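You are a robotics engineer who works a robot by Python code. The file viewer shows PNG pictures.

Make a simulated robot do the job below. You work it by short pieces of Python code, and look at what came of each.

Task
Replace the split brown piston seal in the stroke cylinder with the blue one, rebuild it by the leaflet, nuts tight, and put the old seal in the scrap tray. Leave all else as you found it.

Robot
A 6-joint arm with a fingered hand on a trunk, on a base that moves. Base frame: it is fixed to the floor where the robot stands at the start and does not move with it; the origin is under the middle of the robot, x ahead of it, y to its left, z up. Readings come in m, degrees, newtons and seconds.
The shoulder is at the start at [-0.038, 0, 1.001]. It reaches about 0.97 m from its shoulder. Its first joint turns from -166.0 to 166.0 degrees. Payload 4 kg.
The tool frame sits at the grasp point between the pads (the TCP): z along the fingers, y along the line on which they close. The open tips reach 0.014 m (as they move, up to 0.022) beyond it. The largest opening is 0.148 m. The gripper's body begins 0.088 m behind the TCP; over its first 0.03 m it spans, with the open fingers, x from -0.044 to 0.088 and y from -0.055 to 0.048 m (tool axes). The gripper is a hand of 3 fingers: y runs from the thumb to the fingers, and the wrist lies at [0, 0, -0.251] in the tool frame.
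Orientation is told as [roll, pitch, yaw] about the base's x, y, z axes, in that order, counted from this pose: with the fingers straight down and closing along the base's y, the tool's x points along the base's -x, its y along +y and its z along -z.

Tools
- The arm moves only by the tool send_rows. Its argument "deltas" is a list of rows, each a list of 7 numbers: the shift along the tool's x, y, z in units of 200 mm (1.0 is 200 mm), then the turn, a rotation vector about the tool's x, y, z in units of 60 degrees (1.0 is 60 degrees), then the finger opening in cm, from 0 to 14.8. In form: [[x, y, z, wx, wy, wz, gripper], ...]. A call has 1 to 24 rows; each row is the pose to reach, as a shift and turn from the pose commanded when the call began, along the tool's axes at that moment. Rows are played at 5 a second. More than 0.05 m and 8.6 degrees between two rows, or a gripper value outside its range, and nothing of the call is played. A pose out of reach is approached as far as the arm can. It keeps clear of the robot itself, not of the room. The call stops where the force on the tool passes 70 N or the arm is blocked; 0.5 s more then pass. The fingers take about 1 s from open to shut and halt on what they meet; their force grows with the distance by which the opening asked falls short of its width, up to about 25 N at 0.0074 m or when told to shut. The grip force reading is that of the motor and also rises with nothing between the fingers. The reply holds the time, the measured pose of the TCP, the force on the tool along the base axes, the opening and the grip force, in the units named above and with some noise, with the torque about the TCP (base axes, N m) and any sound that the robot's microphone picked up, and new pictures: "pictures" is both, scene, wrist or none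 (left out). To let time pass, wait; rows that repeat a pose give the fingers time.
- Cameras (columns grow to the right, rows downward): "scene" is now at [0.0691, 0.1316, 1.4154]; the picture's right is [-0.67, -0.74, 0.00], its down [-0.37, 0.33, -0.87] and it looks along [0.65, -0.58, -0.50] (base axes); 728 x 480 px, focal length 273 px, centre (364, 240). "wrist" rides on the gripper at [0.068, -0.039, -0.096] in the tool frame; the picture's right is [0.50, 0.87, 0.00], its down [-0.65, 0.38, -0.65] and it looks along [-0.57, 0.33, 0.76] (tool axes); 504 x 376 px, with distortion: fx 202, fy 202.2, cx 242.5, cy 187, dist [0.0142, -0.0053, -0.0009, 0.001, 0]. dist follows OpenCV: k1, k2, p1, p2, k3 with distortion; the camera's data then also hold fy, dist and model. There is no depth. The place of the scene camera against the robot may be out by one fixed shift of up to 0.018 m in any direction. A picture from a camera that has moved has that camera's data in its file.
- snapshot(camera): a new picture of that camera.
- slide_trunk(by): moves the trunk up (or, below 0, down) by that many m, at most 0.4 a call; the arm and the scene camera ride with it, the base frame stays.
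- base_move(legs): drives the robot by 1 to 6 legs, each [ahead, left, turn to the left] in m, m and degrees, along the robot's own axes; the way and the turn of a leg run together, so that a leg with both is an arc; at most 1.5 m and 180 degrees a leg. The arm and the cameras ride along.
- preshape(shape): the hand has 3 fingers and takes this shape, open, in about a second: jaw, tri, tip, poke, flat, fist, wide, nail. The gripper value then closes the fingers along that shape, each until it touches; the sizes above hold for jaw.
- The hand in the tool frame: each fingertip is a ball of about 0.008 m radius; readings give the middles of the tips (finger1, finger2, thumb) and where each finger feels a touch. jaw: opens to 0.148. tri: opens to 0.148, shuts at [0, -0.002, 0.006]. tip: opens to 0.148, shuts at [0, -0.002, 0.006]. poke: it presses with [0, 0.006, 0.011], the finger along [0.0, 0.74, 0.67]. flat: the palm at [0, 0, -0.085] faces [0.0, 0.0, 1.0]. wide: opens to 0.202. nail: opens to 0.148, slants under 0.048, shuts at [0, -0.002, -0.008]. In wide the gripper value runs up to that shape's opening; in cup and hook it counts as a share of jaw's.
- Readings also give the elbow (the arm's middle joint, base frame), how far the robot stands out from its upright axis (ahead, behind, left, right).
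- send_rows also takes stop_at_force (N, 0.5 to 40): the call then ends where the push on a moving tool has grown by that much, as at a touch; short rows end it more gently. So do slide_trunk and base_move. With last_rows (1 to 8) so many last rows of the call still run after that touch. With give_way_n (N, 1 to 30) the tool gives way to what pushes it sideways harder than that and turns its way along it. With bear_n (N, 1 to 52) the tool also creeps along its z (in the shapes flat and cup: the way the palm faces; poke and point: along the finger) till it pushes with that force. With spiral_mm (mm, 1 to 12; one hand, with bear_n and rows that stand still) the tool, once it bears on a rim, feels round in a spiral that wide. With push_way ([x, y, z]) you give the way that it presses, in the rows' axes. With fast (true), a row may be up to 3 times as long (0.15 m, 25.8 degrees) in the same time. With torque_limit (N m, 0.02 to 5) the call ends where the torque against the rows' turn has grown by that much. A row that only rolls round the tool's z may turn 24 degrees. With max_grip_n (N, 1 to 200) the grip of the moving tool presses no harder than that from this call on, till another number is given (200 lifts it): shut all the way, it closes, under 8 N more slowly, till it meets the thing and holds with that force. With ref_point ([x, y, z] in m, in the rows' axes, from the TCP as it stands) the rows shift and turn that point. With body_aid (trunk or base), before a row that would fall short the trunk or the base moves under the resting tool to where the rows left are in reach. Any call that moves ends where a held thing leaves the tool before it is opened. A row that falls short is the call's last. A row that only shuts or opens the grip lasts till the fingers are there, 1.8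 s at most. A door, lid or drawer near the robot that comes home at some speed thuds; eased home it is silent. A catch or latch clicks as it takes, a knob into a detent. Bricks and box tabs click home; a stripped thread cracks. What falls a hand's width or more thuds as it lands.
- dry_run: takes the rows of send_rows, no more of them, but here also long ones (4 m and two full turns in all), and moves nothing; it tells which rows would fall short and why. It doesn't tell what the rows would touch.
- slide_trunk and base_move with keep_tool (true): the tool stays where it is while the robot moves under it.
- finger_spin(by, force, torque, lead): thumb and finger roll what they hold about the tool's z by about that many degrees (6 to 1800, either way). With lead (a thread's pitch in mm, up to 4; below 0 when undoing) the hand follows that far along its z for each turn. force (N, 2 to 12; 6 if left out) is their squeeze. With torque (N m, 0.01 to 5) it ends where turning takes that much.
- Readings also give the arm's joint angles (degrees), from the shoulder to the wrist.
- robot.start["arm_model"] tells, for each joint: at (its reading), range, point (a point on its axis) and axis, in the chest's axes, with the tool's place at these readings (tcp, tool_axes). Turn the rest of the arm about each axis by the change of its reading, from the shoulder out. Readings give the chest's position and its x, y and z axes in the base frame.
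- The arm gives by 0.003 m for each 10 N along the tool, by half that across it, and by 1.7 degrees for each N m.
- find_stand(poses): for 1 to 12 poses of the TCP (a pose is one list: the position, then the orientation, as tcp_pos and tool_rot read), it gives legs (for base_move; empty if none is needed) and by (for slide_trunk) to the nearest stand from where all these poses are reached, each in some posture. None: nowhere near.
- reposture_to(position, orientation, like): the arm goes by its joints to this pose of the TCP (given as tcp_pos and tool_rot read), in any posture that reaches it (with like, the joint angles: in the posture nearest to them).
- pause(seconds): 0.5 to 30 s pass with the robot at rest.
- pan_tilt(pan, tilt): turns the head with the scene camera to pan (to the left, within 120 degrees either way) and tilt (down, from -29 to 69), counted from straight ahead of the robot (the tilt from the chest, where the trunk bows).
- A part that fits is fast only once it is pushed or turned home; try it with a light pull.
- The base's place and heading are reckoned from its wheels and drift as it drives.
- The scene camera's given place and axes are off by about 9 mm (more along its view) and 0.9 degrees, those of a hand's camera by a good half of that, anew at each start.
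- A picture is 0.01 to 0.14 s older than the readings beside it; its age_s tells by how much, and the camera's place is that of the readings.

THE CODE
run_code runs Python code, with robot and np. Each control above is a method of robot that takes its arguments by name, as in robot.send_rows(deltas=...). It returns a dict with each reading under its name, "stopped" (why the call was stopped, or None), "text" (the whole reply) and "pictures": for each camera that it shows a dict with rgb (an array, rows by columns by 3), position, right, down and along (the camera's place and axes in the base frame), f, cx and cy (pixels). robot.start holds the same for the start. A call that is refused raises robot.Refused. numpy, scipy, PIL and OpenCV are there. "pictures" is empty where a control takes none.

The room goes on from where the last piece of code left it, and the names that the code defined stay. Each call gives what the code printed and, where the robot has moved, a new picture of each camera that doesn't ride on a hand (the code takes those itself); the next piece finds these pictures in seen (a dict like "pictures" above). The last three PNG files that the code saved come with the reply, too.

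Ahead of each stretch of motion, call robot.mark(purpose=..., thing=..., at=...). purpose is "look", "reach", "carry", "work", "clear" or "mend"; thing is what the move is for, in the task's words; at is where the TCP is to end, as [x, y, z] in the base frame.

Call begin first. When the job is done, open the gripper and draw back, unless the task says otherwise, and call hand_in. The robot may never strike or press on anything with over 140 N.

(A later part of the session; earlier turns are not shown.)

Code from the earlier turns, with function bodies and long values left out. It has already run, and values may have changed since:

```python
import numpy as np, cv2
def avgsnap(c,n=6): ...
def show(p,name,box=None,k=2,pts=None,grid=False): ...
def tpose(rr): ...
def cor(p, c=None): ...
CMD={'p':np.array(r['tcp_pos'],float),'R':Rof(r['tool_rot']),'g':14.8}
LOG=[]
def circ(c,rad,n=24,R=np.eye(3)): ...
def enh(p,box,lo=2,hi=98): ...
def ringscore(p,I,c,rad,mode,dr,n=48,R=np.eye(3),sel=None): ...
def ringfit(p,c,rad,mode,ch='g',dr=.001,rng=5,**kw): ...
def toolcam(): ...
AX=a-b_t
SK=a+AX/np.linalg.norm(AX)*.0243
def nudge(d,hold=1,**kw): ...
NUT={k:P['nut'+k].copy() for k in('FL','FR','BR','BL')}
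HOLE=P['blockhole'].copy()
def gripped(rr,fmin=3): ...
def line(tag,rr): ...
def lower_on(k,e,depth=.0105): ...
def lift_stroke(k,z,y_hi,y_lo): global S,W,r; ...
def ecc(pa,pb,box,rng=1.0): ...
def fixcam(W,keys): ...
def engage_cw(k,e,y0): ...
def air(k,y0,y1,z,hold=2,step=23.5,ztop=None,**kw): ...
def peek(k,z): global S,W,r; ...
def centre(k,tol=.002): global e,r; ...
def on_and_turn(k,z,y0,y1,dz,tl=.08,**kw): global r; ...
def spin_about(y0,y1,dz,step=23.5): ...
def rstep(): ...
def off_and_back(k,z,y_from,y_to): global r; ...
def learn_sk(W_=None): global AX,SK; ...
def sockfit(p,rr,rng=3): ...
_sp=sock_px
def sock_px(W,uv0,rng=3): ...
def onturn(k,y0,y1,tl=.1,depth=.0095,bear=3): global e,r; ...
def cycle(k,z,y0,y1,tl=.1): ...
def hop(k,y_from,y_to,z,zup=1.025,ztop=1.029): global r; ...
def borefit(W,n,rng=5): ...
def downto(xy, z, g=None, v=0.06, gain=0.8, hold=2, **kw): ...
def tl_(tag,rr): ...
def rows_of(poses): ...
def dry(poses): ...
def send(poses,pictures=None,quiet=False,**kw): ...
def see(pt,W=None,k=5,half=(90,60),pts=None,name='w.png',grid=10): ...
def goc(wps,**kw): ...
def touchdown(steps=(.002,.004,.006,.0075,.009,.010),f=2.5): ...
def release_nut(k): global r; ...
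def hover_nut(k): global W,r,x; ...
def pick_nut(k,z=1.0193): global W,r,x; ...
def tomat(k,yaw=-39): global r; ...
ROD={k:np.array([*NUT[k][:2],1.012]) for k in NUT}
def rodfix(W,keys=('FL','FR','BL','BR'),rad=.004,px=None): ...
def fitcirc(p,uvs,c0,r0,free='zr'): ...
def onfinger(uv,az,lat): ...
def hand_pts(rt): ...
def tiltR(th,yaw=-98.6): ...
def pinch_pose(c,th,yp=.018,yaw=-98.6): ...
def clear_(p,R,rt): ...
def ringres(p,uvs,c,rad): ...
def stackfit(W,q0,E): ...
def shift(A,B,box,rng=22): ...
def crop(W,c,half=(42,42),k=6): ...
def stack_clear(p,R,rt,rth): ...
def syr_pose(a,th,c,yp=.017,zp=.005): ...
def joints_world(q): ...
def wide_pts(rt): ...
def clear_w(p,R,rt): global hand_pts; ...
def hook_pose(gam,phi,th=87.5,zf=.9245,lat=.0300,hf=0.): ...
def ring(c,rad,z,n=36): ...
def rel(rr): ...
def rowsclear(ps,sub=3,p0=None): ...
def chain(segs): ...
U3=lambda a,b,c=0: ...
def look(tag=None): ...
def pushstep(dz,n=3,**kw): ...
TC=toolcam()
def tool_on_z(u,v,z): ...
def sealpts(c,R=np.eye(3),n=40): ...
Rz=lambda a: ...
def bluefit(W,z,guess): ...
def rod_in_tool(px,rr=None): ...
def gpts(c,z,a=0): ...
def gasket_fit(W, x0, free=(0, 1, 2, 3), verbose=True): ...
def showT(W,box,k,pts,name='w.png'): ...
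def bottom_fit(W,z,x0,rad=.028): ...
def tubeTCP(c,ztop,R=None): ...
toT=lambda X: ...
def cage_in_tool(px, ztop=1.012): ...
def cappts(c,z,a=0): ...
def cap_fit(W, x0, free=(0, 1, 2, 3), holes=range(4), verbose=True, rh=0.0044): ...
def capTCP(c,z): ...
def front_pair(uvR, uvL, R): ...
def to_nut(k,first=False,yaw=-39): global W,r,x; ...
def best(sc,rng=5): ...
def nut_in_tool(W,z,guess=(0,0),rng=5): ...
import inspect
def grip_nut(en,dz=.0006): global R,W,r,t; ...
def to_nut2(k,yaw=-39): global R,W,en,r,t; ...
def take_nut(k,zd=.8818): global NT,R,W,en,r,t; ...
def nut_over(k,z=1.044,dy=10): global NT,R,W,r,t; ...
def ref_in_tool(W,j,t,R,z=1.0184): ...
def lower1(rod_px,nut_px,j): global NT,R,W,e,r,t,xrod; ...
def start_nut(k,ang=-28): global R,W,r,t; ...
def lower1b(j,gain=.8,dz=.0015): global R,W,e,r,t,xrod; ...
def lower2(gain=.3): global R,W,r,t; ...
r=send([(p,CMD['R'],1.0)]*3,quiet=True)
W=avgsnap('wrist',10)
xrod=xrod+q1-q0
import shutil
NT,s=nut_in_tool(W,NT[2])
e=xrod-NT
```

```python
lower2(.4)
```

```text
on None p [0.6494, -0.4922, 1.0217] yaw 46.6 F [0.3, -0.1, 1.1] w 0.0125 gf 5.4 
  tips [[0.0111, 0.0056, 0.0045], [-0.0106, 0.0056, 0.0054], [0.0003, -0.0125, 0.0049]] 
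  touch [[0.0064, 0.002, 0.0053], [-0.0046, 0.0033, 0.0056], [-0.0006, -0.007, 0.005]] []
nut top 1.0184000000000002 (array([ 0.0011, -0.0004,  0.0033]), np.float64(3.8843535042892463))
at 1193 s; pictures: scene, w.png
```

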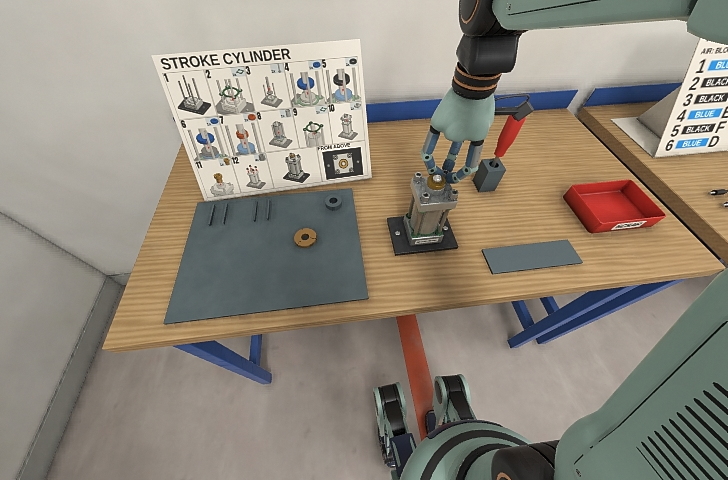

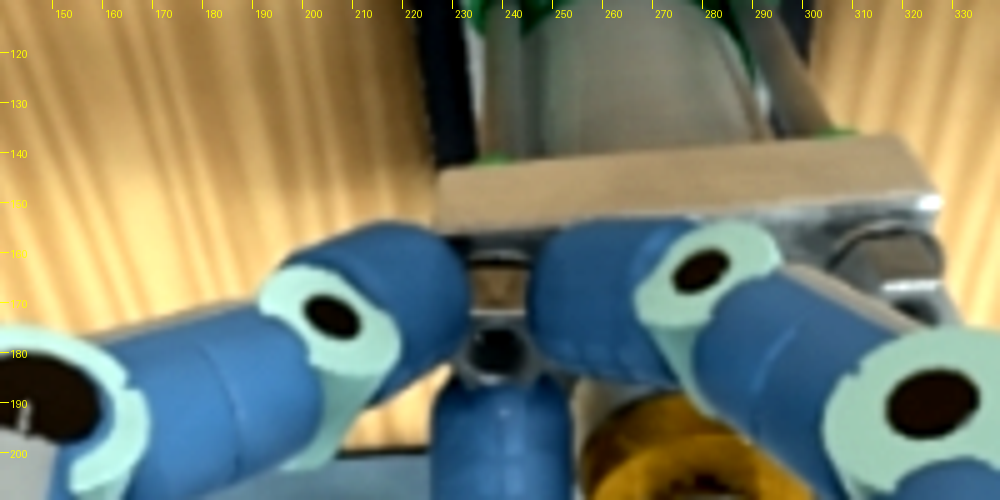

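```python
start_nut('BR')
import re
def fld(tx,k):
    m=re.search(r'^'+k+r': (.*)$',tx,re.M);return m.group(1) if m else None
for i,tx in enumerate(LOG):
    p=eval(fld(tx,'tcp_pos'))
    if abs(p[0]-.7278)<.02 and abs(p[1]+.681)<.03:
        print(i,fld(tx,'time_s'),p,fld(tx,'tool_rot'),fld(tx,'shape'),'w',fld(tx,'width'),'gf',fld(tx,'finger_force'),fld(tx,'fingertips'),fld(tx,'touch'),fld(tx,'wrist_force'))
print(SK,AX,HOLE)
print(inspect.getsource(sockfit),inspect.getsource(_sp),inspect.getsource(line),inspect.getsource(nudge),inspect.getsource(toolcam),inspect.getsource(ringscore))
```

```text
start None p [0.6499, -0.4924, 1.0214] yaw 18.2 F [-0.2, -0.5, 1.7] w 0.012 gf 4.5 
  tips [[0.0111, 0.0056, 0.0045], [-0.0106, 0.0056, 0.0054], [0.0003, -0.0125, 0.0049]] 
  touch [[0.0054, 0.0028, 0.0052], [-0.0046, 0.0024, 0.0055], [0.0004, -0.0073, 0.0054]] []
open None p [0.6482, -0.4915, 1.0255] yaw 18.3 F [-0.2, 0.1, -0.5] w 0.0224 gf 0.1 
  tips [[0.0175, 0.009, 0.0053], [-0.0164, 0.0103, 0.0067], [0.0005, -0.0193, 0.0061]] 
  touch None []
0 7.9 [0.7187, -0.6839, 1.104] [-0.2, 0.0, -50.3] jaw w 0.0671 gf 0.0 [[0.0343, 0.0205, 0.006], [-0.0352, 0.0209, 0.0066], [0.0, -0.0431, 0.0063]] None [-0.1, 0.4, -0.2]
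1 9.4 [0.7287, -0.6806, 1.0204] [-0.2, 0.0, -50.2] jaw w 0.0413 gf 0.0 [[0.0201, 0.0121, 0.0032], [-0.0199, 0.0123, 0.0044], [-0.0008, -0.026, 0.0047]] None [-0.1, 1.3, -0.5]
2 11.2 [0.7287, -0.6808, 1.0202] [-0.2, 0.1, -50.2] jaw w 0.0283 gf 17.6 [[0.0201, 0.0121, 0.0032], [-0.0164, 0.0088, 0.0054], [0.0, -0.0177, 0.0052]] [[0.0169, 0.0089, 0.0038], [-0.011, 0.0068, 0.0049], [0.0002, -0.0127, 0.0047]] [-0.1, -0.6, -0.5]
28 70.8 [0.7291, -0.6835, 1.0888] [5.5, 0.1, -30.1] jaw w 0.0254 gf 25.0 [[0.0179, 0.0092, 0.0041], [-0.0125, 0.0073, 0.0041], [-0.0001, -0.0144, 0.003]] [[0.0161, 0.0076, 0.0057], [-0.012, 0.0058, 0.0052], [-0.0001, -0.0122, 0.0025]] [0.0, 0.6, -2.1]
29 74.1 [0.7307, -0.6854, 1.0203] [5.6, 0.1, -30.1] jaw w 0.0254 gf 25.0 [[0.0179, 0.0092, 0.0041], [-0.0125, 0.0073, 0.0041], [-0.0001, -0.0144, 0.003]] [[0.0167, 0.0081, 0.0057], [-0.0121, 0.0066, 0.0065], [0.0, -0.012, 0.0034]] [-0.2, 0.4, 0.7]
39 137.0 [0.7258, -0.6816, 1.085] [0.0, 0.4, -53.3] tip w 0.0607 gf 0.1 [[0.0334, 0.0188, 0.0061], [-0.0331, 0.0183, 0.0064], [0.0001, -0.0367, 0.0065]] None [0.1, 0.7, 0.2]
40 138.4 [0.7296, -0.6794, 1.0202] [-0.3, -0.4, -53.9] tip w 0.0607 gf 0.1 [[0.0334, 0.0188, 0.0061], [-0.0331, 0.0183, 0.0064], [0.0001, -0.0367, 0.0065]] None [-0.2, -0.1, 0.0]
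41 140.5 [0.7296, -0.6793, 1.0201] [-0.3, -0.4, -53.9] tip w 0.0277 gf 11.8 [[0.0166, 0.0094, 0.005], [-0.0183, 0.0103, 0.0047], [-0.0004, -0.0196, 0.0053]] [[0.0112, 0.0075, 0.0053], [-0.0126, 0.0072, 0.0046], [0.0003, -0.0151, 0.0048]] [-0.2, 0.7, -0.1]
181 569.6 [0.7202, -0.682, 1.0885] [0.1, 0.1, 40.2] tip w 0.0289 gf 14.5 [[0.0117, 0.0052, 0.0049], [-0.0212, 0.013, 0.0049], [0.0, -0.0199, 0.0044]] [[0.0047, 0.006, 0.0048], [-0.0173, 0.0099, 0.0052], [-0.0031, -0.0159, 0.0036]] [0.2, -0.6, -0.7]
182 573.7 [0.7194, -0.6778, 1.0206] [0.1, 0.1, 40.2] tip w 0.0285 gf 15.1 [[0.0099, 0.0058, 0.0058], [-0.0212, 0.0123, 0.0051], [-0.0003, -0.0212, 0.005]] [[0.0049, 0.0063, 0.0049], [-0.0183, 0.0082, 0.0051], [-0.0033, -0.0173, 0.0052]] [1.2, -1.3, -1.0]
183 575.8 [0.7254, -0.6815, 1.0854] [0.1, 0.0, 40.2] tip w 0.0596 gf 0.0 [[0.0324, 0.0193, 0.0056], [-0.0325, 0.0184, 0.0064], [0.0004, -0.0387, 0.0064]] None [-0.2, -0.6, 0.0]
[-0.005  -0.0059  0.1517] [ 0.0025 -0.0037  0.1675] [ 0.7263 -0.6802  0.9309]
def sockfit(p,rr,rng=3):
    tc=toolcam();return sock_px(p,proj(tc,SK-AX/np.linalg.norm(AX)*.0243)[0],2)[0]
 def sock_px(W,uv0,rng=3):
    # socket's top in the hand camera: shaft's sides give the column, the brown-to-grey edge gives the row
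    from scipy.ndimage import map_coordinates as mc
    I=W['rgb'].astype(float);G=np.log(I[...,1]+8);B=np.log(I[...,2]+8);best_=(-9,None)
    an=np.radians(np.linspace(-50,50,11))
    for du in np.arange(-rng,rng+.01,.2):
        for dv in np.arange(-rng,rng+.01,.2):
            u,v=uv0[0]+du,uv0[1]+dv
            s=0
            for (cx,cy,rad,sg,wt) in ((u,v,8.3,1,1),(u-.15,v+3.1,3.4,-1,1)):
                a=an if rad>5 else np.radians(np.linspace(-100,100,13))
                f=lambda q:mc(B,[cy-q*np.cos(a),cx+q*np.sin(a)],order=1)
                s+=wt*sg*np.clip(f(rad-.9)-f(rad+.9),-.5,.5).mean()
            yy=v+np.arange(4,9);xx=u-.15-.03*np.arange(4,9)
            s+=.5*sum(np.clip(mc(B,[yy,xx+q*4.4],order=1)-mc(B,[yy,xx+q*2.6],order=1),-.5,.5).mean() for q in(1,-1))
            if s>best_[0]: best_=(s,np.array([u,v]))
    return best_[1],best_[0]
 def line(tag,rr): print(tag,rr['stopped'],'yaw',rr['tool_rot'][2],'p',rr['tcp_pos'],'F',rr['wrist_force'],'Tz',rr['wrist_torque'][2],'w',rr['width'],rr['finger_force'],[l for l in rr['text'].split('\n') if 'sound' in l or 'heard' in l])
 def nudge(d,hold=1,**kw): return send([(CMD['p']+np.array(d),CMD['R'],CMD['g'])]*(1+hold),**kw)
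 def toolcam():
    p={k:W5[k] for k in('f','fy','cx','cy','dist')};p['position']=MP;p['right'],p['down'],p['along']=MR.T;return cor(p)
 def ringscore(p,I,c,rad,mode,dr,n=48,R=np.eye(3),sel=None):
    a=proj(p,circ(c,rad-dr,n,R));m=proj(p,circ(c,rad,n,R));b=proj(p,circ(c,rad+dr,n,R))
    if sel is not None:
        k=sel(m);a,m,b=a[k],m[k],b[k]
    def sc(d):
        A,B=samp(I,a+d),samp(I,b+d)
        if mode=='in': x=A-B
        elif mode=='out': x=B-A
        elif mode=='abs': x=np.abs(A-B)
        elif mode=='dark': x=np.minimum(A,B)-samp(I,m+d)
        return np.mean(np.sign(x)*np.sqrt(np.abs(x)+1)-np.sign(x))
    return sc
at 1196 s; pictures: scene, w.png
```

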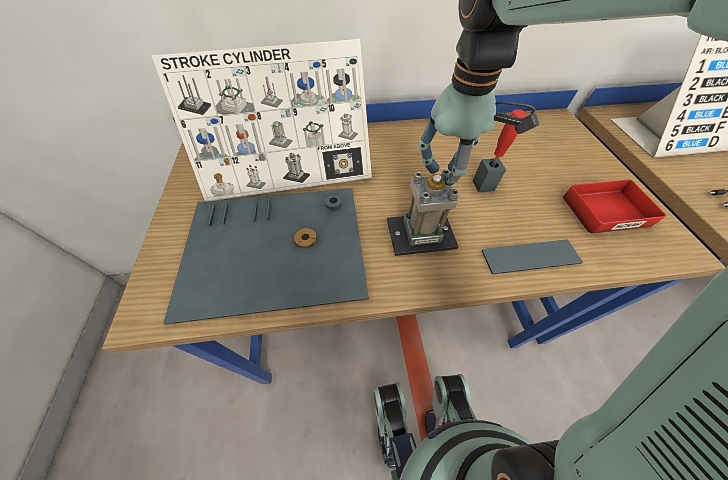

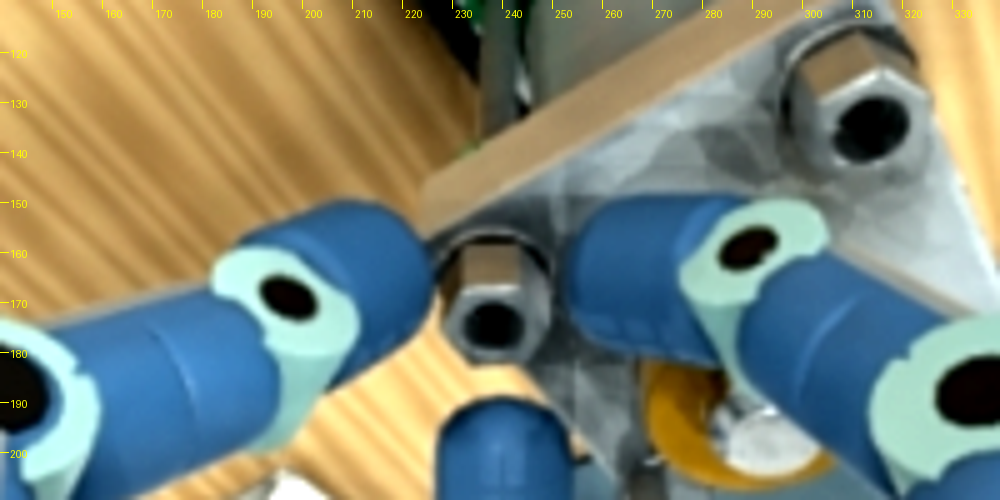

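```python
for i in list(range(39,182)):
    tx=LOG[i];st=[l for l in tx.split('\n') if 'stopped' in l or 'sound' in l]
    print(i,fld(tx,'time_s'),fld(tx,'tcp_pos'),fld(tx,'tool_rot'),'gf',fld(tx,'finger_force'),'F',fld(tx,'wrist_force'),'T',eval(fld(tx,'wrist_torque'))[2],'tips',[round(float(np.hypot(*x[:2]))*1e3,1) for x in eval(fld(tx,'fingertips'))],[s[:90] for s in st])
```

```text
.6, 20.5, 21.6] []
121 385.6 [0.658, -0.4422, 1.155] [0.0, -0.1, 104.1] gf 15.3 F [0.0, 0.2, -0.3] T 0.04 tips [18.8, 20.5, 21.6] []
122 389.0 [0.6584, -0.4439, 1.1557] [0.2, 0.2, 71.2] gf 15.2 F [0.4, 0.3, 0.2] T -0.01 tips [18.9, 20.1, 21.6] []
123 393.6 [0.6582, -0.4435, 1.1555] [-0.1, -0.1, 104.4] gf 15.0 F [-0.3, 0.3, 0.0] T 0.05 tips [19.6, 21.1, 21.6] []
124 397.0 [0.6576, -0.4431, 1.1565] [0.3, 0.3, 71.1] gf 15.4 F [-0.4, 0.0, 0.1] T 0.01 tips [19.4, 21.0, 21.6] []
125 401.7 [0.6573, -0.443, 1.1563] [0.1, -0.3, 104.2] gf 10.4 F [0.2, 0.5, -0.2] T 0.0 tips [18.5, 22.4, 22.9] []
126 406.4 [0.6585, -0.444, 1.157] [0.2, 0.1, 71.3] gf 10.7 F [-1.3, -0.1, 0.5] T 0.0 tips [18.2, 22.4, 23.0] []
127 407.8 [0.658, -0.4421, 1.1841] [0.2, 0.1, 71.1] gf 14.8 F [0.0, -0.3, -0.8] T -0.01 tips [17.0, 22.4, 23.0] []
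128 411.0 [0.6577, -0.4472, 1.168] [0.1, -0.3, 129.1] gf 14.7 F [-0.8, 0.8, -1.4] T -0.03 tips [17.0, 23.0, 22.1] []
129 413.1 [0.6561, -0.4444, 1.1573] [0.1, -0.3, 129.4] gf 15.2 F [0.0, -0.4, 0.7] T 0.03 tips [17.6, 23.0, 22.1] ['stopped in row 7: the force on the tool changed by as much as was asked; the commanded pos']
130 414.8 [0.6574, -0.4423, 1.156] [0.1, -0.3, 129.4] gf 14.8 F [0.5, 0.3, 0.4] T 0.01 tips [16.6, 23.3, 23.6] []
131 418.0 [0.6582, -0.4433, 1.1574] [0.3, -0.1, 71.2] gf 14.9 F [-0.9, 0.4, -1.3] T -0.04 tips [16.0, 23.3, 21.8] []
132 422.1 [0.6585, -0.4424, 1.1702] [0.0, 0.0, 129.1] gf 15.1 F [0.2, -0.5, -1.3] T 0.0 tips [16.0, 23.3, 21.8] []
133 423.2 [0.6544, -0.4441, 1.1714] [0.0, 0.0, 129.2] gf 15.0 F [-0.1, 0.3, -1.1] T -0.03 tips [16.0, 23.3, 21.8] []
134 424.5 [0.6545, -0.4451, 1.1683] [0.0, 0.0, 129.2] gf 14.9 F [-0.1, 1.0, -1.6] T 0.01 tips [15.8, 23.3, 21.8] ['stopped in row 4: the force on the tool changed by as much as was asked; the commanded pos']
135 425.7 [0.6561, -0.444, 1.1674] [0.0, 0.0, 129.2] gf 15.0 F [-0.4, 1.1, -1.1] T 0.0 tips [15.8, 23.3, 21.8] ['stopped in row 3: the force on the tool changed by as much as was asked; the commanded pos']
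136 430.2 [0.6536, -0.4418, 1.1589] [0.1, 0.4, 71.2] gf 14.8 F [0.3, 0.1, -0.8] T -0.03 tips [15.5, 24.5, 21.8] []
137 434.5 [0.6553, -0.4438, 1.1721] [-0.1, -0.2, 129.4] gf 15.9 F [0.1, 1.0, -1.8] T -0.02 tips [15.5, 24.1, 21.8] []
138 435.6 [0.6582, -0.4481, 1.1699] [-0.1, -0.1, 128.9] gf 14.9 F [-0.2, -0.2, -1.3] T -0.02 tips [15.5, 24.1, 21.8] []
139 437.0 [0.6584, -0.4487, 1.1702] [-0.1, -0.1, 128.9] gf 15.1 F [-0.5, -0.5, 0.4] T 0.02 tips [15.5, 24.1, 21.8] ['stopped in row 4: the force on the tool changed by as much as was asked; the commanded pos']
140 441.5 [0.6534, -0.4468, 1.1596] [0.3, 0.2, 71.3] gf 14.9 F [0.3, 0.2, -0.1] T 0.0 tips [15.5, 23.7, 21.8] []
141 446.4 [0.6584, -0.4472, 1.1718] [-0.2, 0.1, 129.1] gf 15.0 F [1.0, 0.4, -1.5] T -0.04 tips [15.9, 23.7, 21.8] []
142 447.8 [0.6573, -0.448, 1.1695] [-0.2, 0.1, 129.1] gf 14.9 F [0.3, 0.3, -0.3] T 0.02 tips [15.9, 23.7, 21.8] ['stopped in row 5: the force on the tool changed by as much as was asked; the commanded pos']
143 452.3 [0.6531, -0.4471, 1.1592] [0.1, -0.1, 71.4] gf 15.0 F [0.8, 0.1, 2.8] T -0.01 tips [15.9, 23.7, 21.8] []
144 457.0 [0.6602, -0.449, 1.1737] [0.0, 0.0, 129.3] gf 14.9 F [0.6, -0.1, -1.2] T -0.04 tips [15.4, 23.7, 21.8] []
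145 458.9 [0.6589, -0.4469, 1.1613] [0.0, 0.0, 128.9] gf 15.0 F [0.7, 0.6, -1.0] T 0.02 tips [15.4, 23.7, 21.8] []
146 462.4 [0.6543, -0.4475, 1.1604] [-0.1, -0.2, 71.2] gf 14.6 F [-0.3, -0.1, 2.8] T 0.0 tips [15.4, 23.7, 21.8] []
147 467.3 [0.6598, -0.4468, 1.1731] [0.2, -0.1, 129.2] gf 15.3 F [-0.2, 0.5, -1.2] T -0.01 tips [15.4, 23.7, 21.8] []
148 469.2 [0.6593, -0.4488, 1.162] [0.2, -0.1, 129.2] gf 14.7 F [-0.2, -0.5, 0.0] T 0.01 tips [15.4, 23.7, 21.8] []
149 472.9 [0.6553, -0.4475, 1.1597] [0.2, 0.0, 71.0] gf 15.1 F [-0.3, -1.0, 0.7] T 0.0 tips [15.4, 23.7, 21.8] []
150 477.6 [0.6526, -0.4987, 1.1675] [0.2, 0.0, 122.1] gf 14.8 F [-0.5, -0.6, -2.1] T -0.03 tips [14.7, 23.7, 21.8] []
151 479.1 [0.6499, -0.4993, 1.1654] [0.2, 0.0, 122.1] gf 15.0 F [-0.4, -0.5, 0.0] T -0.03 tips [14.7, 23.7, 21.8] ['stopped in row 5: the force on the tool changed by as much as was asked; the commanded pos']
152 484.0 [0.6479, -0.4985, 1.1553] [0.2, 0.1, 64.3] gf 15.1 F [-0.2, -0.2, 0.4] T 0.0 tips [14.7, 23.7, 21.8] []
153 488.3 [0.6515, -0.4971, 1.1706] [-0.1, 0.0, 122.3] gf 14.9 F [0.8, -0.4, -1.5] T 0.03 tips [14.7, 23.1, 21.8] []
154 489.4 [0.6486, -0.5002, 1.1701] [-0.1, 0.0, 122.3] gf 14.3 F [-0.2, 0.0, -1.9] T -0.04 tips [14.7, 23.1, 21.8] []
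155 490.8 [0.6488, -0.4995, 1.1667] [-0.1, 0.0, 122.3] gf 15.3 F [-0.8, -0.3, 0.3] T -0.01 tips [14.7, 23.1, 21.8] ['stopped in row 5: the force on the tool changed by as much as was asked; the commanded pos']
156 495.3 [0.6455, -0.4968, 1.1558] [0.1, 0.0, 64.1] gf 10.1 F [-0.3, -0.7, 0.2] T 0.0 tips [14.7, 23.1, 21.8] []
157 500.0 [0.6499, -0.4985, 1.1714] [0.1, 0.1, 122.0] gf 14.9 F [0.1, -0.7, -1.1] T 0.01 tips [14.7, 23.3, 21.8] []
158 501.9 [0.6484, -0.4998, 1.1583] [0.1, 0.1, 122.1] gf 14.9 F [0.2, 0.0, -1.3] T -0.01 tips [14.7, 24.5, 21.8] []
159 505.4 [0.6445, -0.4973, 1.1579] [0.2, -0.1, 64.2] gf 14.7 F [-0.2, 0.4, 1.5] T -0.03 tips [14.3, 24.5, 21.8] []
160 510.5 [0.6511, -0.501, 1.1714] [0.2, 0.1, 122.0] gf 14.8 F [0.3, 0.4, -1.4] T -0.03 tips [14.3, 24.5, 21.8] []
161 511.6 [0.6502, -0.4983, 1.1706] [0.2, 0.1, 122.1] gf 15.3 F [0.5, -0.7, -2.5] T -0.01 tips [14.3, 24.5, 21.8] []
162 513.5 [0.6502, -0.4999, 1.1595] [0.2, 0.1, 122.1] gf 14.7 F [-0.1, 0.0, -1.8] T 0.02 tips [14.3, 24.5, 21.8] []
163 517.2 [0.6448, -0.4984, 1.1592] [0.1, 0.1, 64.3] gf 14.3 F [0.4, 0.5, 1.1] T -0.03 tips [14.3, 24.5, 21.8] []
164 522.1 [0.6519, -0.4999, 1.1716] [0.3, -0.1, 122.3] gf 15.0 F [-0.4, -0.1, -0.6] T 0.02 tips [14.3, 24.5, 21.8] []
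165 523.8 [0.6507, -0.4981, 1.1604] [0.4, 0.0, 122.3] gf 15.1 F [-0.3, -1.0, -1.3] T 0.03 tips [14.3, 24.5, 21.8] []
166 527.9 [0.6455, -0.4974, 1.1601] [0.3, 0.1, 64.2] gf 15.4 F [0.7, -0.4, -0.5] T 0.02 tips [14.3, 24.5, 21.8] []
167 532.8 [0.6492, -0.5005, 1.1716] [0.3, 0.3, 122.1] gf 14.9 F [0.6, 0.5, -0.8] T 0.01 tips [14.3, 24.5, 21.8] []
168 533.9 [0.6501, -0.4977, 1.1712] [0.3, 0.3, 122.1] gf 15.2 F [0.3, -0.3, -2.1] T 0.01 tips [14.3, 24.5, 21.8] []
169 535.4 [0.649, -0.4958, 1.1695] [0.2, 0.2, 122.1] gf 15.3 F [0.7, 0.1, 1.0] T -0.02 tips [14.3, 24.5, 21.8] ['stopped in row 5: the force on the tool changed by as much as was asked; the commanded pos']
170 539.9 [0.6456, -0.4957, 1.1596] [-0.1, 0.1, 64.2] gf 15.0 F [0.4, -0.6, 1.5] T -0.02 tips [13.6, 24.6, 21.8] []
171 544.0 [0.601, -0.4899, 1.1739] [0.1, 0.1, 122.2] gf 15.7 F [0.4, -0.4, -1.2] T -0.02 tips [13.6, 24.6, 21.8] []
172 544.7 [0.599, -0.4913, 1.1737] [0.1, 0.1, 122.3] gf 15.1 F [0.3, -0.3, -1.4] T 0.01 tips [13.6, 24.6, 21.8] []
173 546.6 [0.5984, -0.4903, 1.16] [0.1, 0.1, 122.3] gf 15.1 F [-0.4, 0.3, -0.1] T 0.03 tips [13.6, 24.6, 21.8] []
174 547.5 [0.5983, -0.4904, 1.1601] [0.0, 0.2, 129.2] gf 14.7 F [1.0, 0.1, 1.2] T -0.06 tips [11.1, 26.8, 21.6] ['stopped in row 3: the torque grew by the amount asked; the commanded pose is now the measu']
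175 550.2 [0.5955, -0.4924, 1.1592] [0.1, 0.3, 99.3] gf 15.0 F [-1.1, -0.6, -0.2] T 0.02 tips [11.6, 24.8, 21.1] []
176 554.1 [0.5983, -0.4806, 1.1732] [0.2, 0.2, -73.2] gf 15.0 F [-1.1, -0.2, -1.1] T 0.0 tips [12.7, 24.8, 21.6] []
177 555.2 [0.6029, -0.4762, 1.1732] [0.1, 0.2, -73.2] gf 15.1 F [0.3, 1.0, -1.4] T -0.01 tips [12.7, 24.8, 21.6] []
178 556.6 [0.6012, -0.4781, 1.1703] [0.1, 0.1, -73.2] gf 14.8 F [0.7, 0.2, 0.5] T -0.01 tips [11.2, 24.8, 21.6] ['stopped in row 5: the force on the tool changed by as much as was asked; the commanded pos']
179 561.5 [0.5991, -0.4947, 1.1596] [-0.2, -0.1, 137.4] gf 15.1 F [0.1, -0.2, -0.9] T 0.04 tips [12.6, 25.1, 19.2] []
180 566.6 [0.5908, -0.4906, 1.1599] [0.2, -0.2, 64.0] gf 14.9 F [-0.6, 0.2, -1.2] T 0.02 tips [12.0, 25.0, 21.4] []
181 569.6 [0.7202, -0.682, 1.0885] [0.1, 0.1, 40.2] gf 14.5 F [0.2, -0.6, -0.7] T -0.01 tips [12.8, 24.9, 19.9] []
at 1196 s; pictures: none, as the robot has not moved
```

```python
for i in list(range(3,112)):
    tx=LOG[i];st=[l for l in tx.split('\n') if 'stopped' in l or 'sound' in l]
    p=eval(fld(tx,'tcp_pos'));near=min(NUT,key=lambda k:np.hypot(*(NUT[k][:2]-p[:2])))
    print(i,near,p[2],eval(fld(tx,'tool_rot'))[2],'g',fld(tx,'finger_force'),'Fz',eval(fld(tx,'wrist_force'))[2],'T',eval(fld(tx,'wrist_torque'))[2],[round(float(np.hypot(*x[:2]))*1e3) for x in eval(fld(tx,'fingertips'))],[s[11:40] for s in st])
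```

```text
3 BR 1.1862 -59.7 g 24.9 Fz -1.8 T -0.02 [22, 18, 18] []
4 BR 1.1716 -70.1 g 25.0 Fz -1.0 T -0.01 [22, 18, 17] []
5 BR 1.1653 -70.1 g 25.1 Fz -1.0 T 0.02 [19, 15, 15] ['row 4: the force on the tool ']
6 BR 1.1659 -70.0 g 25.4 Fz -1.3 T -0.01 [20, 15, 14] []
7 BR 1.1668 -70.2 g 24.7 Fz -1.8 T -0.01 [20, 15, 14] []
8 BR 1.1624 -30.0 g 24.6 Fz 0.1 T -0.14 [20, 15, 13] ['row 15: the torque grew by th']
9 BR 1.1614 -32.9 g 24.8 Fz 0.8 T -0.09 [21, 15, 13] []
10 BR 1.1547 -36.5 g 24.7 Fz 5.8 T 0.0 [21, 15, 13] []
11 BR 1.1534 -27.1 g 24.7 Fz 4.4 T -0.15 [21, 15, 13] []
12 BR 1.1534 -17.1 g 25.1 Fz 2.7 T -0.15 [21, 15, 13] []
13 BR 1.1549 -6.8 g 25.0 Fz 4.9 T -0.14 [21, 15, 13] []
14 BR 1.1548 3.0 g 25.7 Fz 4.4 T -0.11 [21, 15, 13] []
15 BR 1.1537 28.4 g 25.7 Fz 5.5 T -0.08 [21, 15, 13] []
16 BR 1.154 53.0 g 24.9 Fz 4.7 T -0.05 [21, 15, 13] []
17 BL 1.1674 -104.5 g 25.0 Fz -1.4 T 0.03 [21, 15, 13] []
18 BL 1.1673 -104.5 g 25.2 Fz -1.8 T 0.02 [21, 15, 13] []
19 BL 1.1651 -104.5 g 25.1 Fz -1.5 T 0.0 [21, 15, 13] []
20 BL 1.1597 -93.7 g 25.2 Fz 1.3 T -0.12 [21, 15, 13] ['row 10: the torque grew by th']
21 BL 1.1583 36.7 g 24.3 Fz -1.3 T -0.03 [21, 15, 13] []
22 FL 1.1691 -102.2 g 25.3 Fz -1.5 T 0.04 [20, 15, 13] []
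23 FL 1.1572 -94.8 g 24.8 Fz 0.5 T -0.09 [20, 15, 13] ['row 11: the torque grew by th']
24 FL 1.155 35.6 g 24.8 Fz 2.6 T -0.05 [20, 15, 14] []
25 FR 1.1677 -102.0 g 24.8 Fz -1.0 T 0.02 [20, 15, 13] []
26 FR 1.1587 -94.6 g 25.4 Fz 2.8 T -0.08 [20, 16, 13] []
27 FR 1.1559 35.9 g 24.8 Fz 0.0 T -0.01 [20, 14, 14] []
28 BR 1.0888 -30.1 g 25.0 Fz -2.1 T -0.02 [20, 14, 14] []
29 BR 1.0203 -30.1 g 25.0 Fz 0.7 T 0.01 [20, 14, 14] []
30 FR 1.0466 -53.6 g 0.1 Fz -0.7 T -0.03 [10, 10, 15] []
31 FR 1.0155 -53.6 g 0.2 Fz 2.1 T 0.0 [23, 23, 24] ['row 11: the force on the tool']
32 FR 1.0176 -53.6 g 6.2 Fz 32.8 T -0.01 [9, 8, 10] []
33 FR 1.0195 -53.6 g 0.1 Fz -0.2 T 0.03 [18, 17, 18] []
34 FR 1.0152 -53.8 g 0.1 Fz 12.6 T 0.0 [17, 17, 18] []
35 FR 1.0259 -53.4 g 0.0 Fz 0.4 T 0.0 [20, 20, 20] []
36 FR 1.0179 -53.4 g 0.1 Fz 0.1 T 0.0 [20, 20, 20] []
37 FR 1.018 -53.2 g 3.1 Fz 0.2 T 0.0 [15, 12, 14] []
38 FR 1.018 -53.2 g 0.1 Fz -0.1 T -0.03 [18, 19, 19] []
39 BR 1.085 -53.3 g 0.1 Fz 0.2 T -0.06 [38, 38, 37] []
40 BR 1.0202 -53.9 g 0.1 Fz 0.0 T -0.02 [38, 38, 37] []
41 BR 1.0201 -53.9 g 11.8 Fz -0.1 T -0.01 [19, 21, 20] []
42 FR 1.1771 -100.1 g 11.6 Fz -1.9 T -0.03 [19, 20, 20] []
43 FR 1.1695 -102.1 g 12.2 Fz -1.4 T 0.04 [19, 20, 20] []
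44 FR 1.1684 -102.1 g 11.6 Fz -1.6 T 0.0 [19, 20, 20] []
45 FR 1.1641 -96.3 g 11.6 Fz 3.0 T 0.01 [19, 20, 20] []
46 FR 1.1648 -56.1 g 11.5 Fz 0.9 T 0.01 [19, 21, 20] []
47 FR 1.1643 9.5 g 11.9 Fz 0.6 T 0.01 [19, 19, 20] []
48 FR 1.1645 1.5 g 11.9 Fz 4.9 T 0.0 [19, 19, 20] []
49 FR 1.1606 -102.7 g 11.8 Fz 0.3 T 0.07 [20, 19, 20] ['row 14: the torque grew by th']
50 FR 1.1541 63.8 g 11.5 Fz 2.0 T -0.02 [19, 20, 20] []
51 FR 1.1522 95.6 g 11.8 Fz -0.4 T 0.03 [24, 20, 22] []
52 FR 1.1526 64.1 g 12.0 Fz 3.3 T -0.02 [24, 21, 21] []
53 FR 1.1547 95.6 g 11.8 Fz 0.6 T 0.01 [21, 19, 20] []
54 FR 1.1553 63.6 g 12.2 Fz 1.0 T 0.0 [20, 19, 20] []
55 FR 1.1541 95.9 g 11.7 Fz 0.3 T 0.04 [22, 23, 22] []
56 FR 1.1561 63.8 g 11.7 Fz 0.1 T 0.01 [21, 22, 21] []
57 FR 1.1562 96.0 g 12.0 Fz 0.0 T 0.0 [21, 20, 21] []
58 FR 1.1577 64.1 g 11.9 Fz -0.5 T -0.02 [21, 20, 20] []
59 FR 1.1571 95.7 g 12.1 Fz 0.3 T -0.01 [21, 20, 22] []
60 FR 1.157 64.1 g 12.0 Fz 0.5 T 0.0 [20, 20, 22] []
61 FR 1.1583 95.9 g 0.1 Fz 0.0 T -0.01 [26, 19, 27] []
62 FR 1.1582 64.0 g 11.6 Fz -0.2 T 0.01 [6, 15, 10] []
63 FR 1.1584 41.7 g 0.1 Fz 0.5 T 0.01 [41, 43, 42] []
64 FR 1.1591 41.8 g 0.0 Fz 0.1 T -0.01 [29, 31, 31] []
65 FR 1.1589 41.8 g 8.8 Fz 0.3 T 0.01 [22, 21, 19] []
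66 FR 1.1604 41.8 g 8.4 Fz -1.3 T -0.01 [20, 21, 19] []
67 FR 1.1837 41.8 g 11.4 Fz -1.1 T 0.0 [20, 22, 18] []
68 FR 1.1741 101.0 g 12.1 Fz -1.0 T -0.01 [20, 20, 18] []
69 FR 1.1748 101.1 g 12.3 Fz -0.1 T 0.01 [20, 20, 18] []
70 FR 1.1708 101.1 g 12.0 Fz -1.3 T 0.01 [21, 20, 18] []
71 FR 1.1602 101.1 g 12.1 Fz -0.7 T 0.02 [21, 20, 18] []
72 FR 1.1624 -98.8 g 12.1 Fz 1.3 T 0.01 [6, 6, 9] ['row 9: the held thing left th']
73 FR 1.183 -98.7 g 5.3 Fz 0.0 T -0.02 [8, 8, 6] []
74 FR 1.1831 -98.7 g 0.0 Fz -0.6 T -0.01 [42, 43, 43] []
75 FR 1.1579 -98.8 g 0.0 Fz -0.8 T -0.04 [42, 43, 43] []
76 FR 1.157 -99.1 g 24.9 Fz -0.4 T -0.05 [17, 24, 18] []
77 FR 1.1585 -99.0 g 17.9 Fz 0.1 T -0.02 [17, 23, 18] []
78 FR 1.1575 -98.9 g 12.4 Fz 0.3 T 0.01 [19, 22, 19] []
79 FR 1.1577 -79.1 g 15.8 Fz -0.1 T -0.28 [17, 23, 19] ['row 4: the torque grew by the']
80 FR 1.1586 -96.0 g 17.8 Fz 0.2 T -0.11 [20, 20, 19] []
81 FR 1.1799 -95.7 g 18.4 Fz -1.0 T 0.0 [20, 21, 19] []
82 FL 1.1675 -139.9 g 18.6 Fz -0.7 T 0.0 [19, 21, 19] []
83 FL 1.1641 -139.8 g 17.7 Fz -1.3 T 0.03 [19, 21, 19] []
84 FL 1.161 129.9 g 17.8 Fz -0.1 T 0.04 [19, 21, 19] ['row 18: the torque grew by th']
85 FL 1.1522 138.9 g 17.8 Fz 2.5 T -0.01 [18, 22, 19] []
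86 FL 1.1535 72.2 g 18.1 Fz 3.4 T 0.02 [18, 20, 19] []
87 FL 1.153 105.0 g 14.5 Fz -0.1 T 0.01 [20, 22, 21] []
88 FL 1.1547 72.0 g 15.1 Fz -0.7 T 0.0 [20, 21, 21] []
89 FL 1.1543 105.1 g 14.9 Fz -0.4 T 0.03 [19, 22, 21] []
90 FL 1.154 72.1 g 15.1 Fz -0.8 T -0.01 [20, 22, 20] []
91 FL 1.1542 104.9 g 14.9 Fz -0.1 T 0.05 [21, 21, 21] []
92 FL 1.1566 72.1 g 14.6 Fz -0.2 T -0.04 [20, 21, 21] []
93 FL 1.1809 71.9 g 15.5 Fz -1.3 T 0.0 [20, 22, 21] []
94 FL 1.1698 130.0 g 15.2 Fz -1.8 T 0.01 [20, 22, 20] []
95 FL 1.1559 130.1 g 14.7 Fz -0.6 T 0.01 [20, 22, 20] []
96 FL 1.1581 72.0 g 14.6 Fz -0.1 T 0.02 [20, 22, 20] []
97 FL 1.1574 105.3 g 14.9 Fz -1.1 T 0.01 [20, 21, 20] []
98 FL 1.1584 72.3 g 14.7 Fz -0.8 T -0.01 [20, 21, 20] []
99 FL 1.1822 72.1 g 15.0 Fz -1.2 T 0.01 [20, 21, 20] []
100 FL 1.1715 130.0 g 14.7 Fz -0.9 T 0.01 [20, 21, 20] []
101 FL 1.159 130.1 g 14.7 Fz -1.9 T -0.01 [20, 21, 20] []
102 FL 1.1582 72.3 g 14.9 Fz 0.8 T -0.02 [20, 21, 20] []
103 FL 1.1821 72.1 g 15.7 Fz -2.2 T -0.02 [20, 21, 20] []
104 FL 1.1716 130.2 g 15.1 Fz -0.8 T 0.02 [20, 21, 20] []
105 FL 1.16 130.4 g 15.4 Fz -0.4 T 0.0 [20, 21, 20] []
106 FL 1.16 72.1 g 15.2 Fz -1.1 T -0.02 [20, 21, 20] []
107 FL 1.1853 72.0 g 14.3 Fz -0.7 T 0.0 [20, 21, 20] []
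108 FL 1.1718 130.0 g 14.8 Fz -1.6 T 0.0 [20, 21, 20] []
109 FL 1.1591 130.1 g 15.4 Fz -1.3 T 0.02 [20, 21, 20] []
110 FL 1.1592 72.1 g 15.2 Fz -1.8 T -0.01 [20, 21, 20] []
111 FL 1.1862 71.9 g 15.3 Fz -1.1 T 0.03 [20, 21, 20] []
at 1196 s; pictures: none, as the robot has not moved
```

```python
robot.mark(purpose='reach',thing='nut driver in its block',at=[.7278,-.681,1.02]);p=CMD['p'].copy()
r=goc([[p[0],p[1],1.10],[.727,-.681,1.105],[.727,-.681,1.083]],R=40,g=6.0,v=.2,blend=[.035,.018],rspan=(.15,.85),gspan=(.15,.7),hold=1);tl_('hover',r)
W=avgsnap('wrist',8);t,R=tpose(r)
P=circ(R.T@(np.array([.7278,-.681,1.059])-t),.0118,16)+circ(R.T@(HOLE-t),.011,12)
showT(W,(170,40,320,220),5,P)
S=avgsnap('scene',6);show(cor(enh(S,(460,90,540,200))),'a.png',(460,90,540,200),8,pts=circ(np.array([.7278,-.681,1.059]),.0118,12)+circ(HOLE,.011,12))
```

```text
hover None p [0.7263, -0.6797, 1.0834] yaw 39.7 F [-0.5, -0.2, 0.3] w 0.0595 gf 0.0 
  tips [[0.0326, 0.0184, 0.0059], [-0.034, 0.0186, 0.0059], [0.0005, -0.0373, 0.0063]] 
  touch None []
at 1198 s; pictures: scene, w.png, a.png
```

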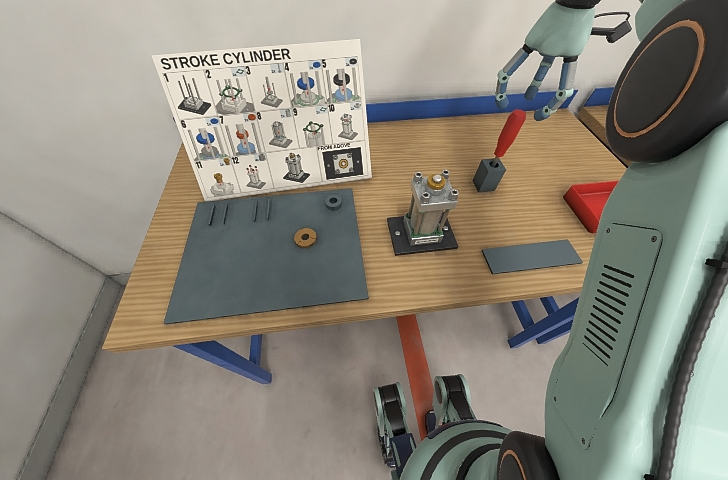

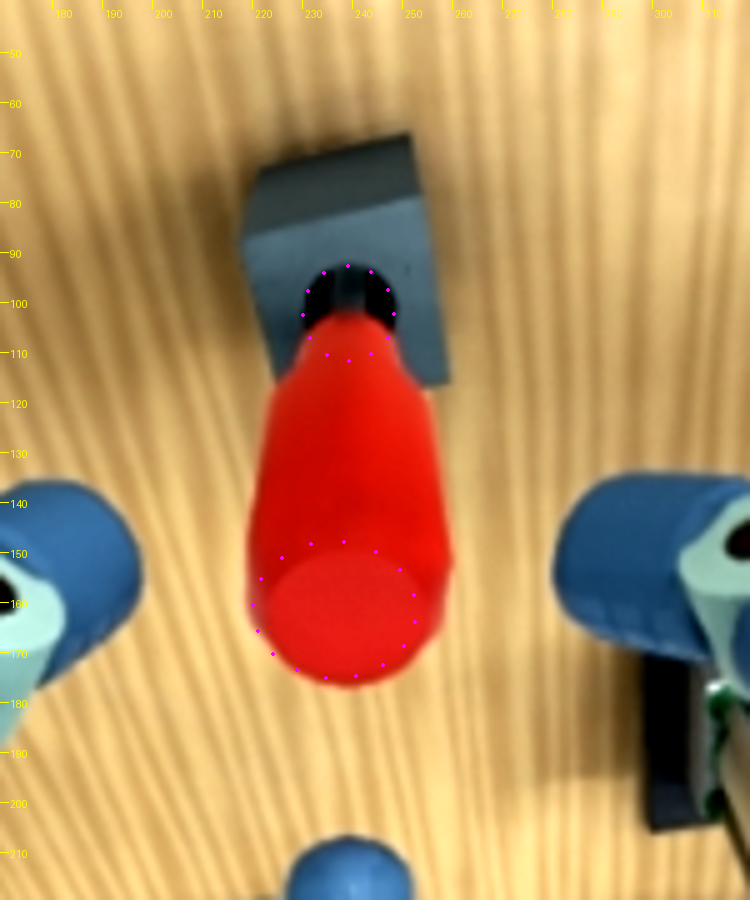

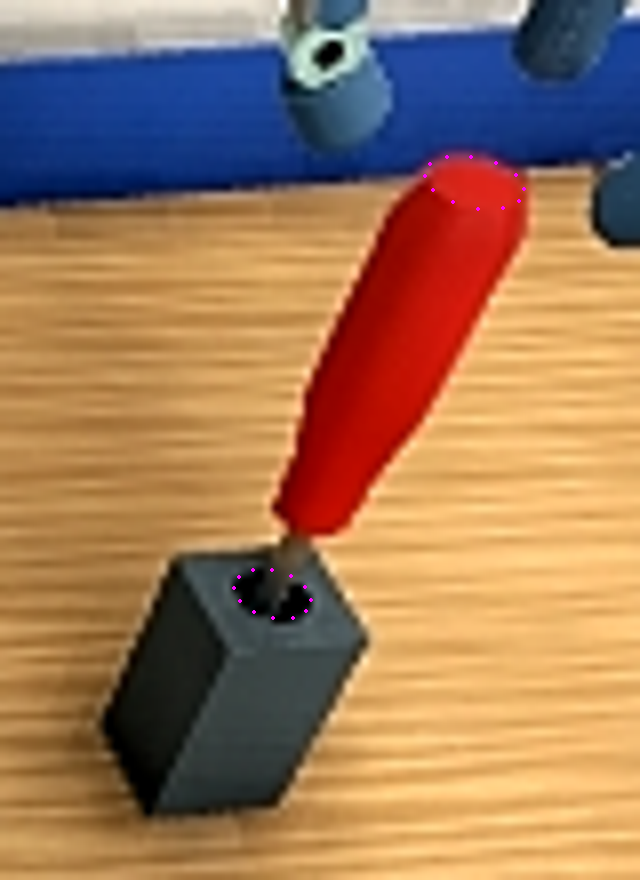

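```python
xt=tool_on_z(238.6,163.3,t[2]-1.059);print(xt)
tgt=(t+R@xt)[:2];r=downto(tgt,1.020,g=4.4,gain=.6,hold=1,v=.08);tl_('down',r)
W=avgsnap('wrist',8);t,R=tpose(r);q=dict(TC);q['rgb']=W['rgb']
ut,dt,st=ringfit(q,np.array([0,0,t[2]-1.059]),.0118,'in','r',dr=.0006,rng=10,sel=lambda m:m[:,1]>m[:,1].mean()+5);xt=tool_on_z(*ut,t[2]-1.059);print(ut,xt,st)
showT(W,(170,90,320,300),4,circ(xt,.0118,24)+circ(R.T@(HOLE-t),.011,12))
```

```text
[-0.0004 -0.0002  0.0244]
down None p [0.7268, -0.6813, 1.0199] yaw 39.7 F [0.3, 0.0, -0.9] w 0.0434 gf 0.0 
  tips [[0.0254, 0.0151, 0.0063], [-0.0259, 0.0155, 0.0057], [-0.0001, -0.0287, 0.0061]] 
  touch None []
[239.5308 237.5823] [-0.0007  0.001  -0.0391] 4.656688907144785
at 1200 s; pictures: scene, w.png
```

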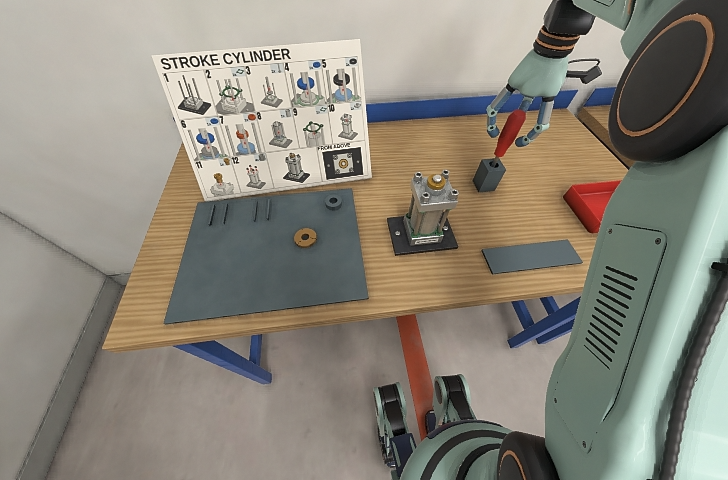

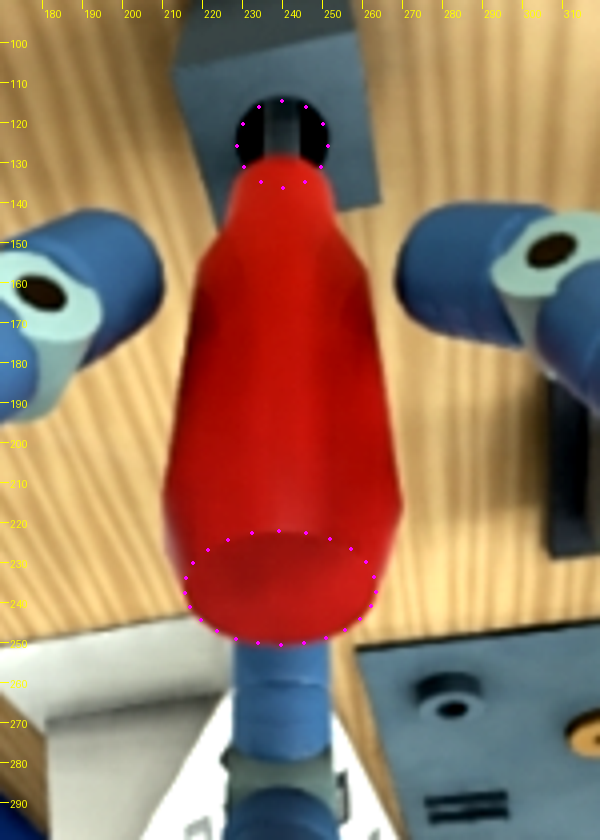

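```python
p=CMD['p']+np.r_[(R@xt)[:2]*.5,0]
r=send([(p,CMD['R'],3.8),(p,CMD['R'],3.2),(p,CMD['R'],2.4),(p,CMD['R'],0),(p,CMD['R'],0)],max_grip_n=15,quiet=True);tl_('close',r)
W=avgsnap('wrist',6);t,R=tpose(r);q=dict(TC);q['rgb']=W['rgb']
ut,dt,st=ringfit(q,np.array([0,0,t[2]-1.059]),.0118,'in','r',dr=.0006,rng=10,sel=lambda m:m[:,1]>m[:,1].mean()+5);xt=tool_on_z(*ut,t[2]-1.059);print(ut,xt,st,t[2])
showT(W,(170,90,320,300),4,circ(xt,.0118,24)+circ(R.T@(HOLE-t),.011,12))
```

```text
close None p [0.7276, -0.679, 1.0207] yaw 39.7 F [0.09, -0.07, 0.14] w 0.0341 gf 15.5 
  tips [[0.0171, 0.0098, 0.004], [-0.0179, 0.0108, 0.0032], [0.0, -0.0225, 0.0054]] 
  touch [[0.0122, 0.0089, 0.0036], [-0.0147, 0.0062, 0.0048], [0.0004, -0.0176, 0.0042]] []
[234.8163 237.9943] [-0.0032 -0.0003 -0.0383] 4.660067118264484 1.0207
at 1201 s; pictures: scene, w.png
```

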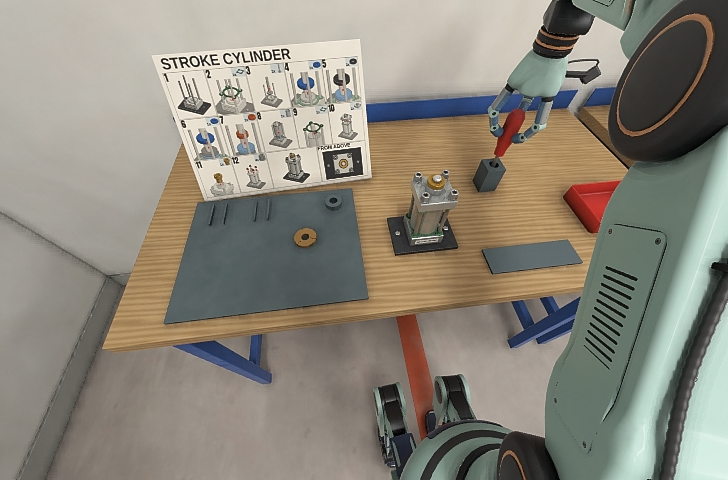

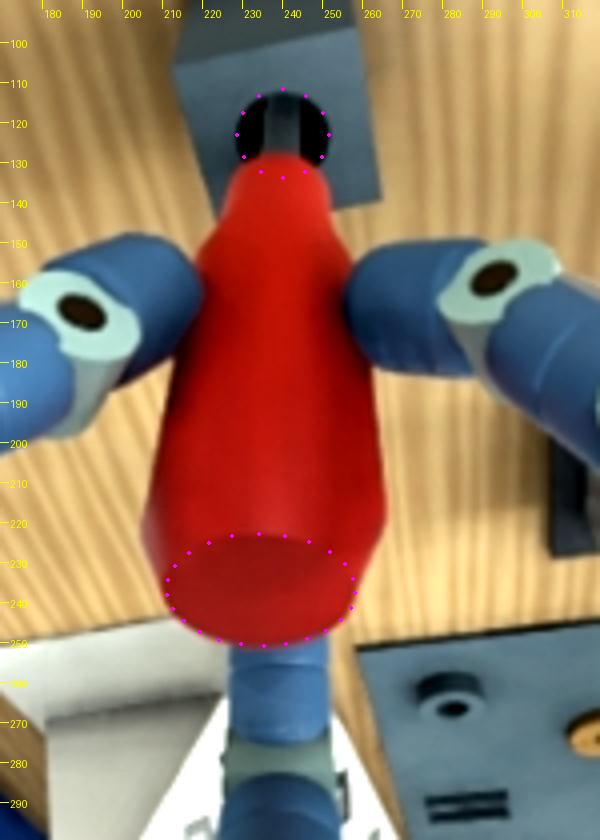

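```python
robot.mark(purpose='carry',thing='nut driver, to the front right nut',at=[ROD['FR'][0],ROD['FR'][1],1.175]);p=CMD['p'].copy()
r=goc([p+[0,0,.10]],v=.12);tl_('lift',r);assert gripped(r)
SK=np.array([.001,0,.152]);AX=np.array([.004,0,.1675])
W=avgsnap('wrist',8);learn_sk(W);learn_sk(W)
tc=toolcam();tc['rgb']=enh(W,(215,80,265,140))['rgb'];n_=AX/np.linalg.norm(AX)
show(tc,'w.png',(215,80,265,140),14,grid=10,pts=circ(SK-n_*.0243,.0093,16)+circ(SK,.0093,16))
```

```text
lift None p [0.724, -0.6787, 1.1199] yaw 39.7 F [0.5, -0.2, -1.4] w 0.0339 gf 14.9 
  tips [[0.0171, 0.0098, 0.004], [-0.0179, 0.0108, 0.0032], [0.0, -0.0225, 0.0054]] 
  touch [[0.0122, 0.0089, 0.0037], [-0.0137, 0.0064, 0.0041], [0.0014, -0.0179, 0.0037]] []
px [240.1 109.2] [235.2 238. ] 0.94 socket [0.0018 0.0001 0.152 ] top [-0.0012 -0.0012 -0.0398]
px [240.1 109.2] [235.1 237.5] 0.94 socket [0.0017 0.0001 0.152 ] top [-0.0008 -0.0014 -0.0398]
at 1203 s; pictures: scene, w.png
```

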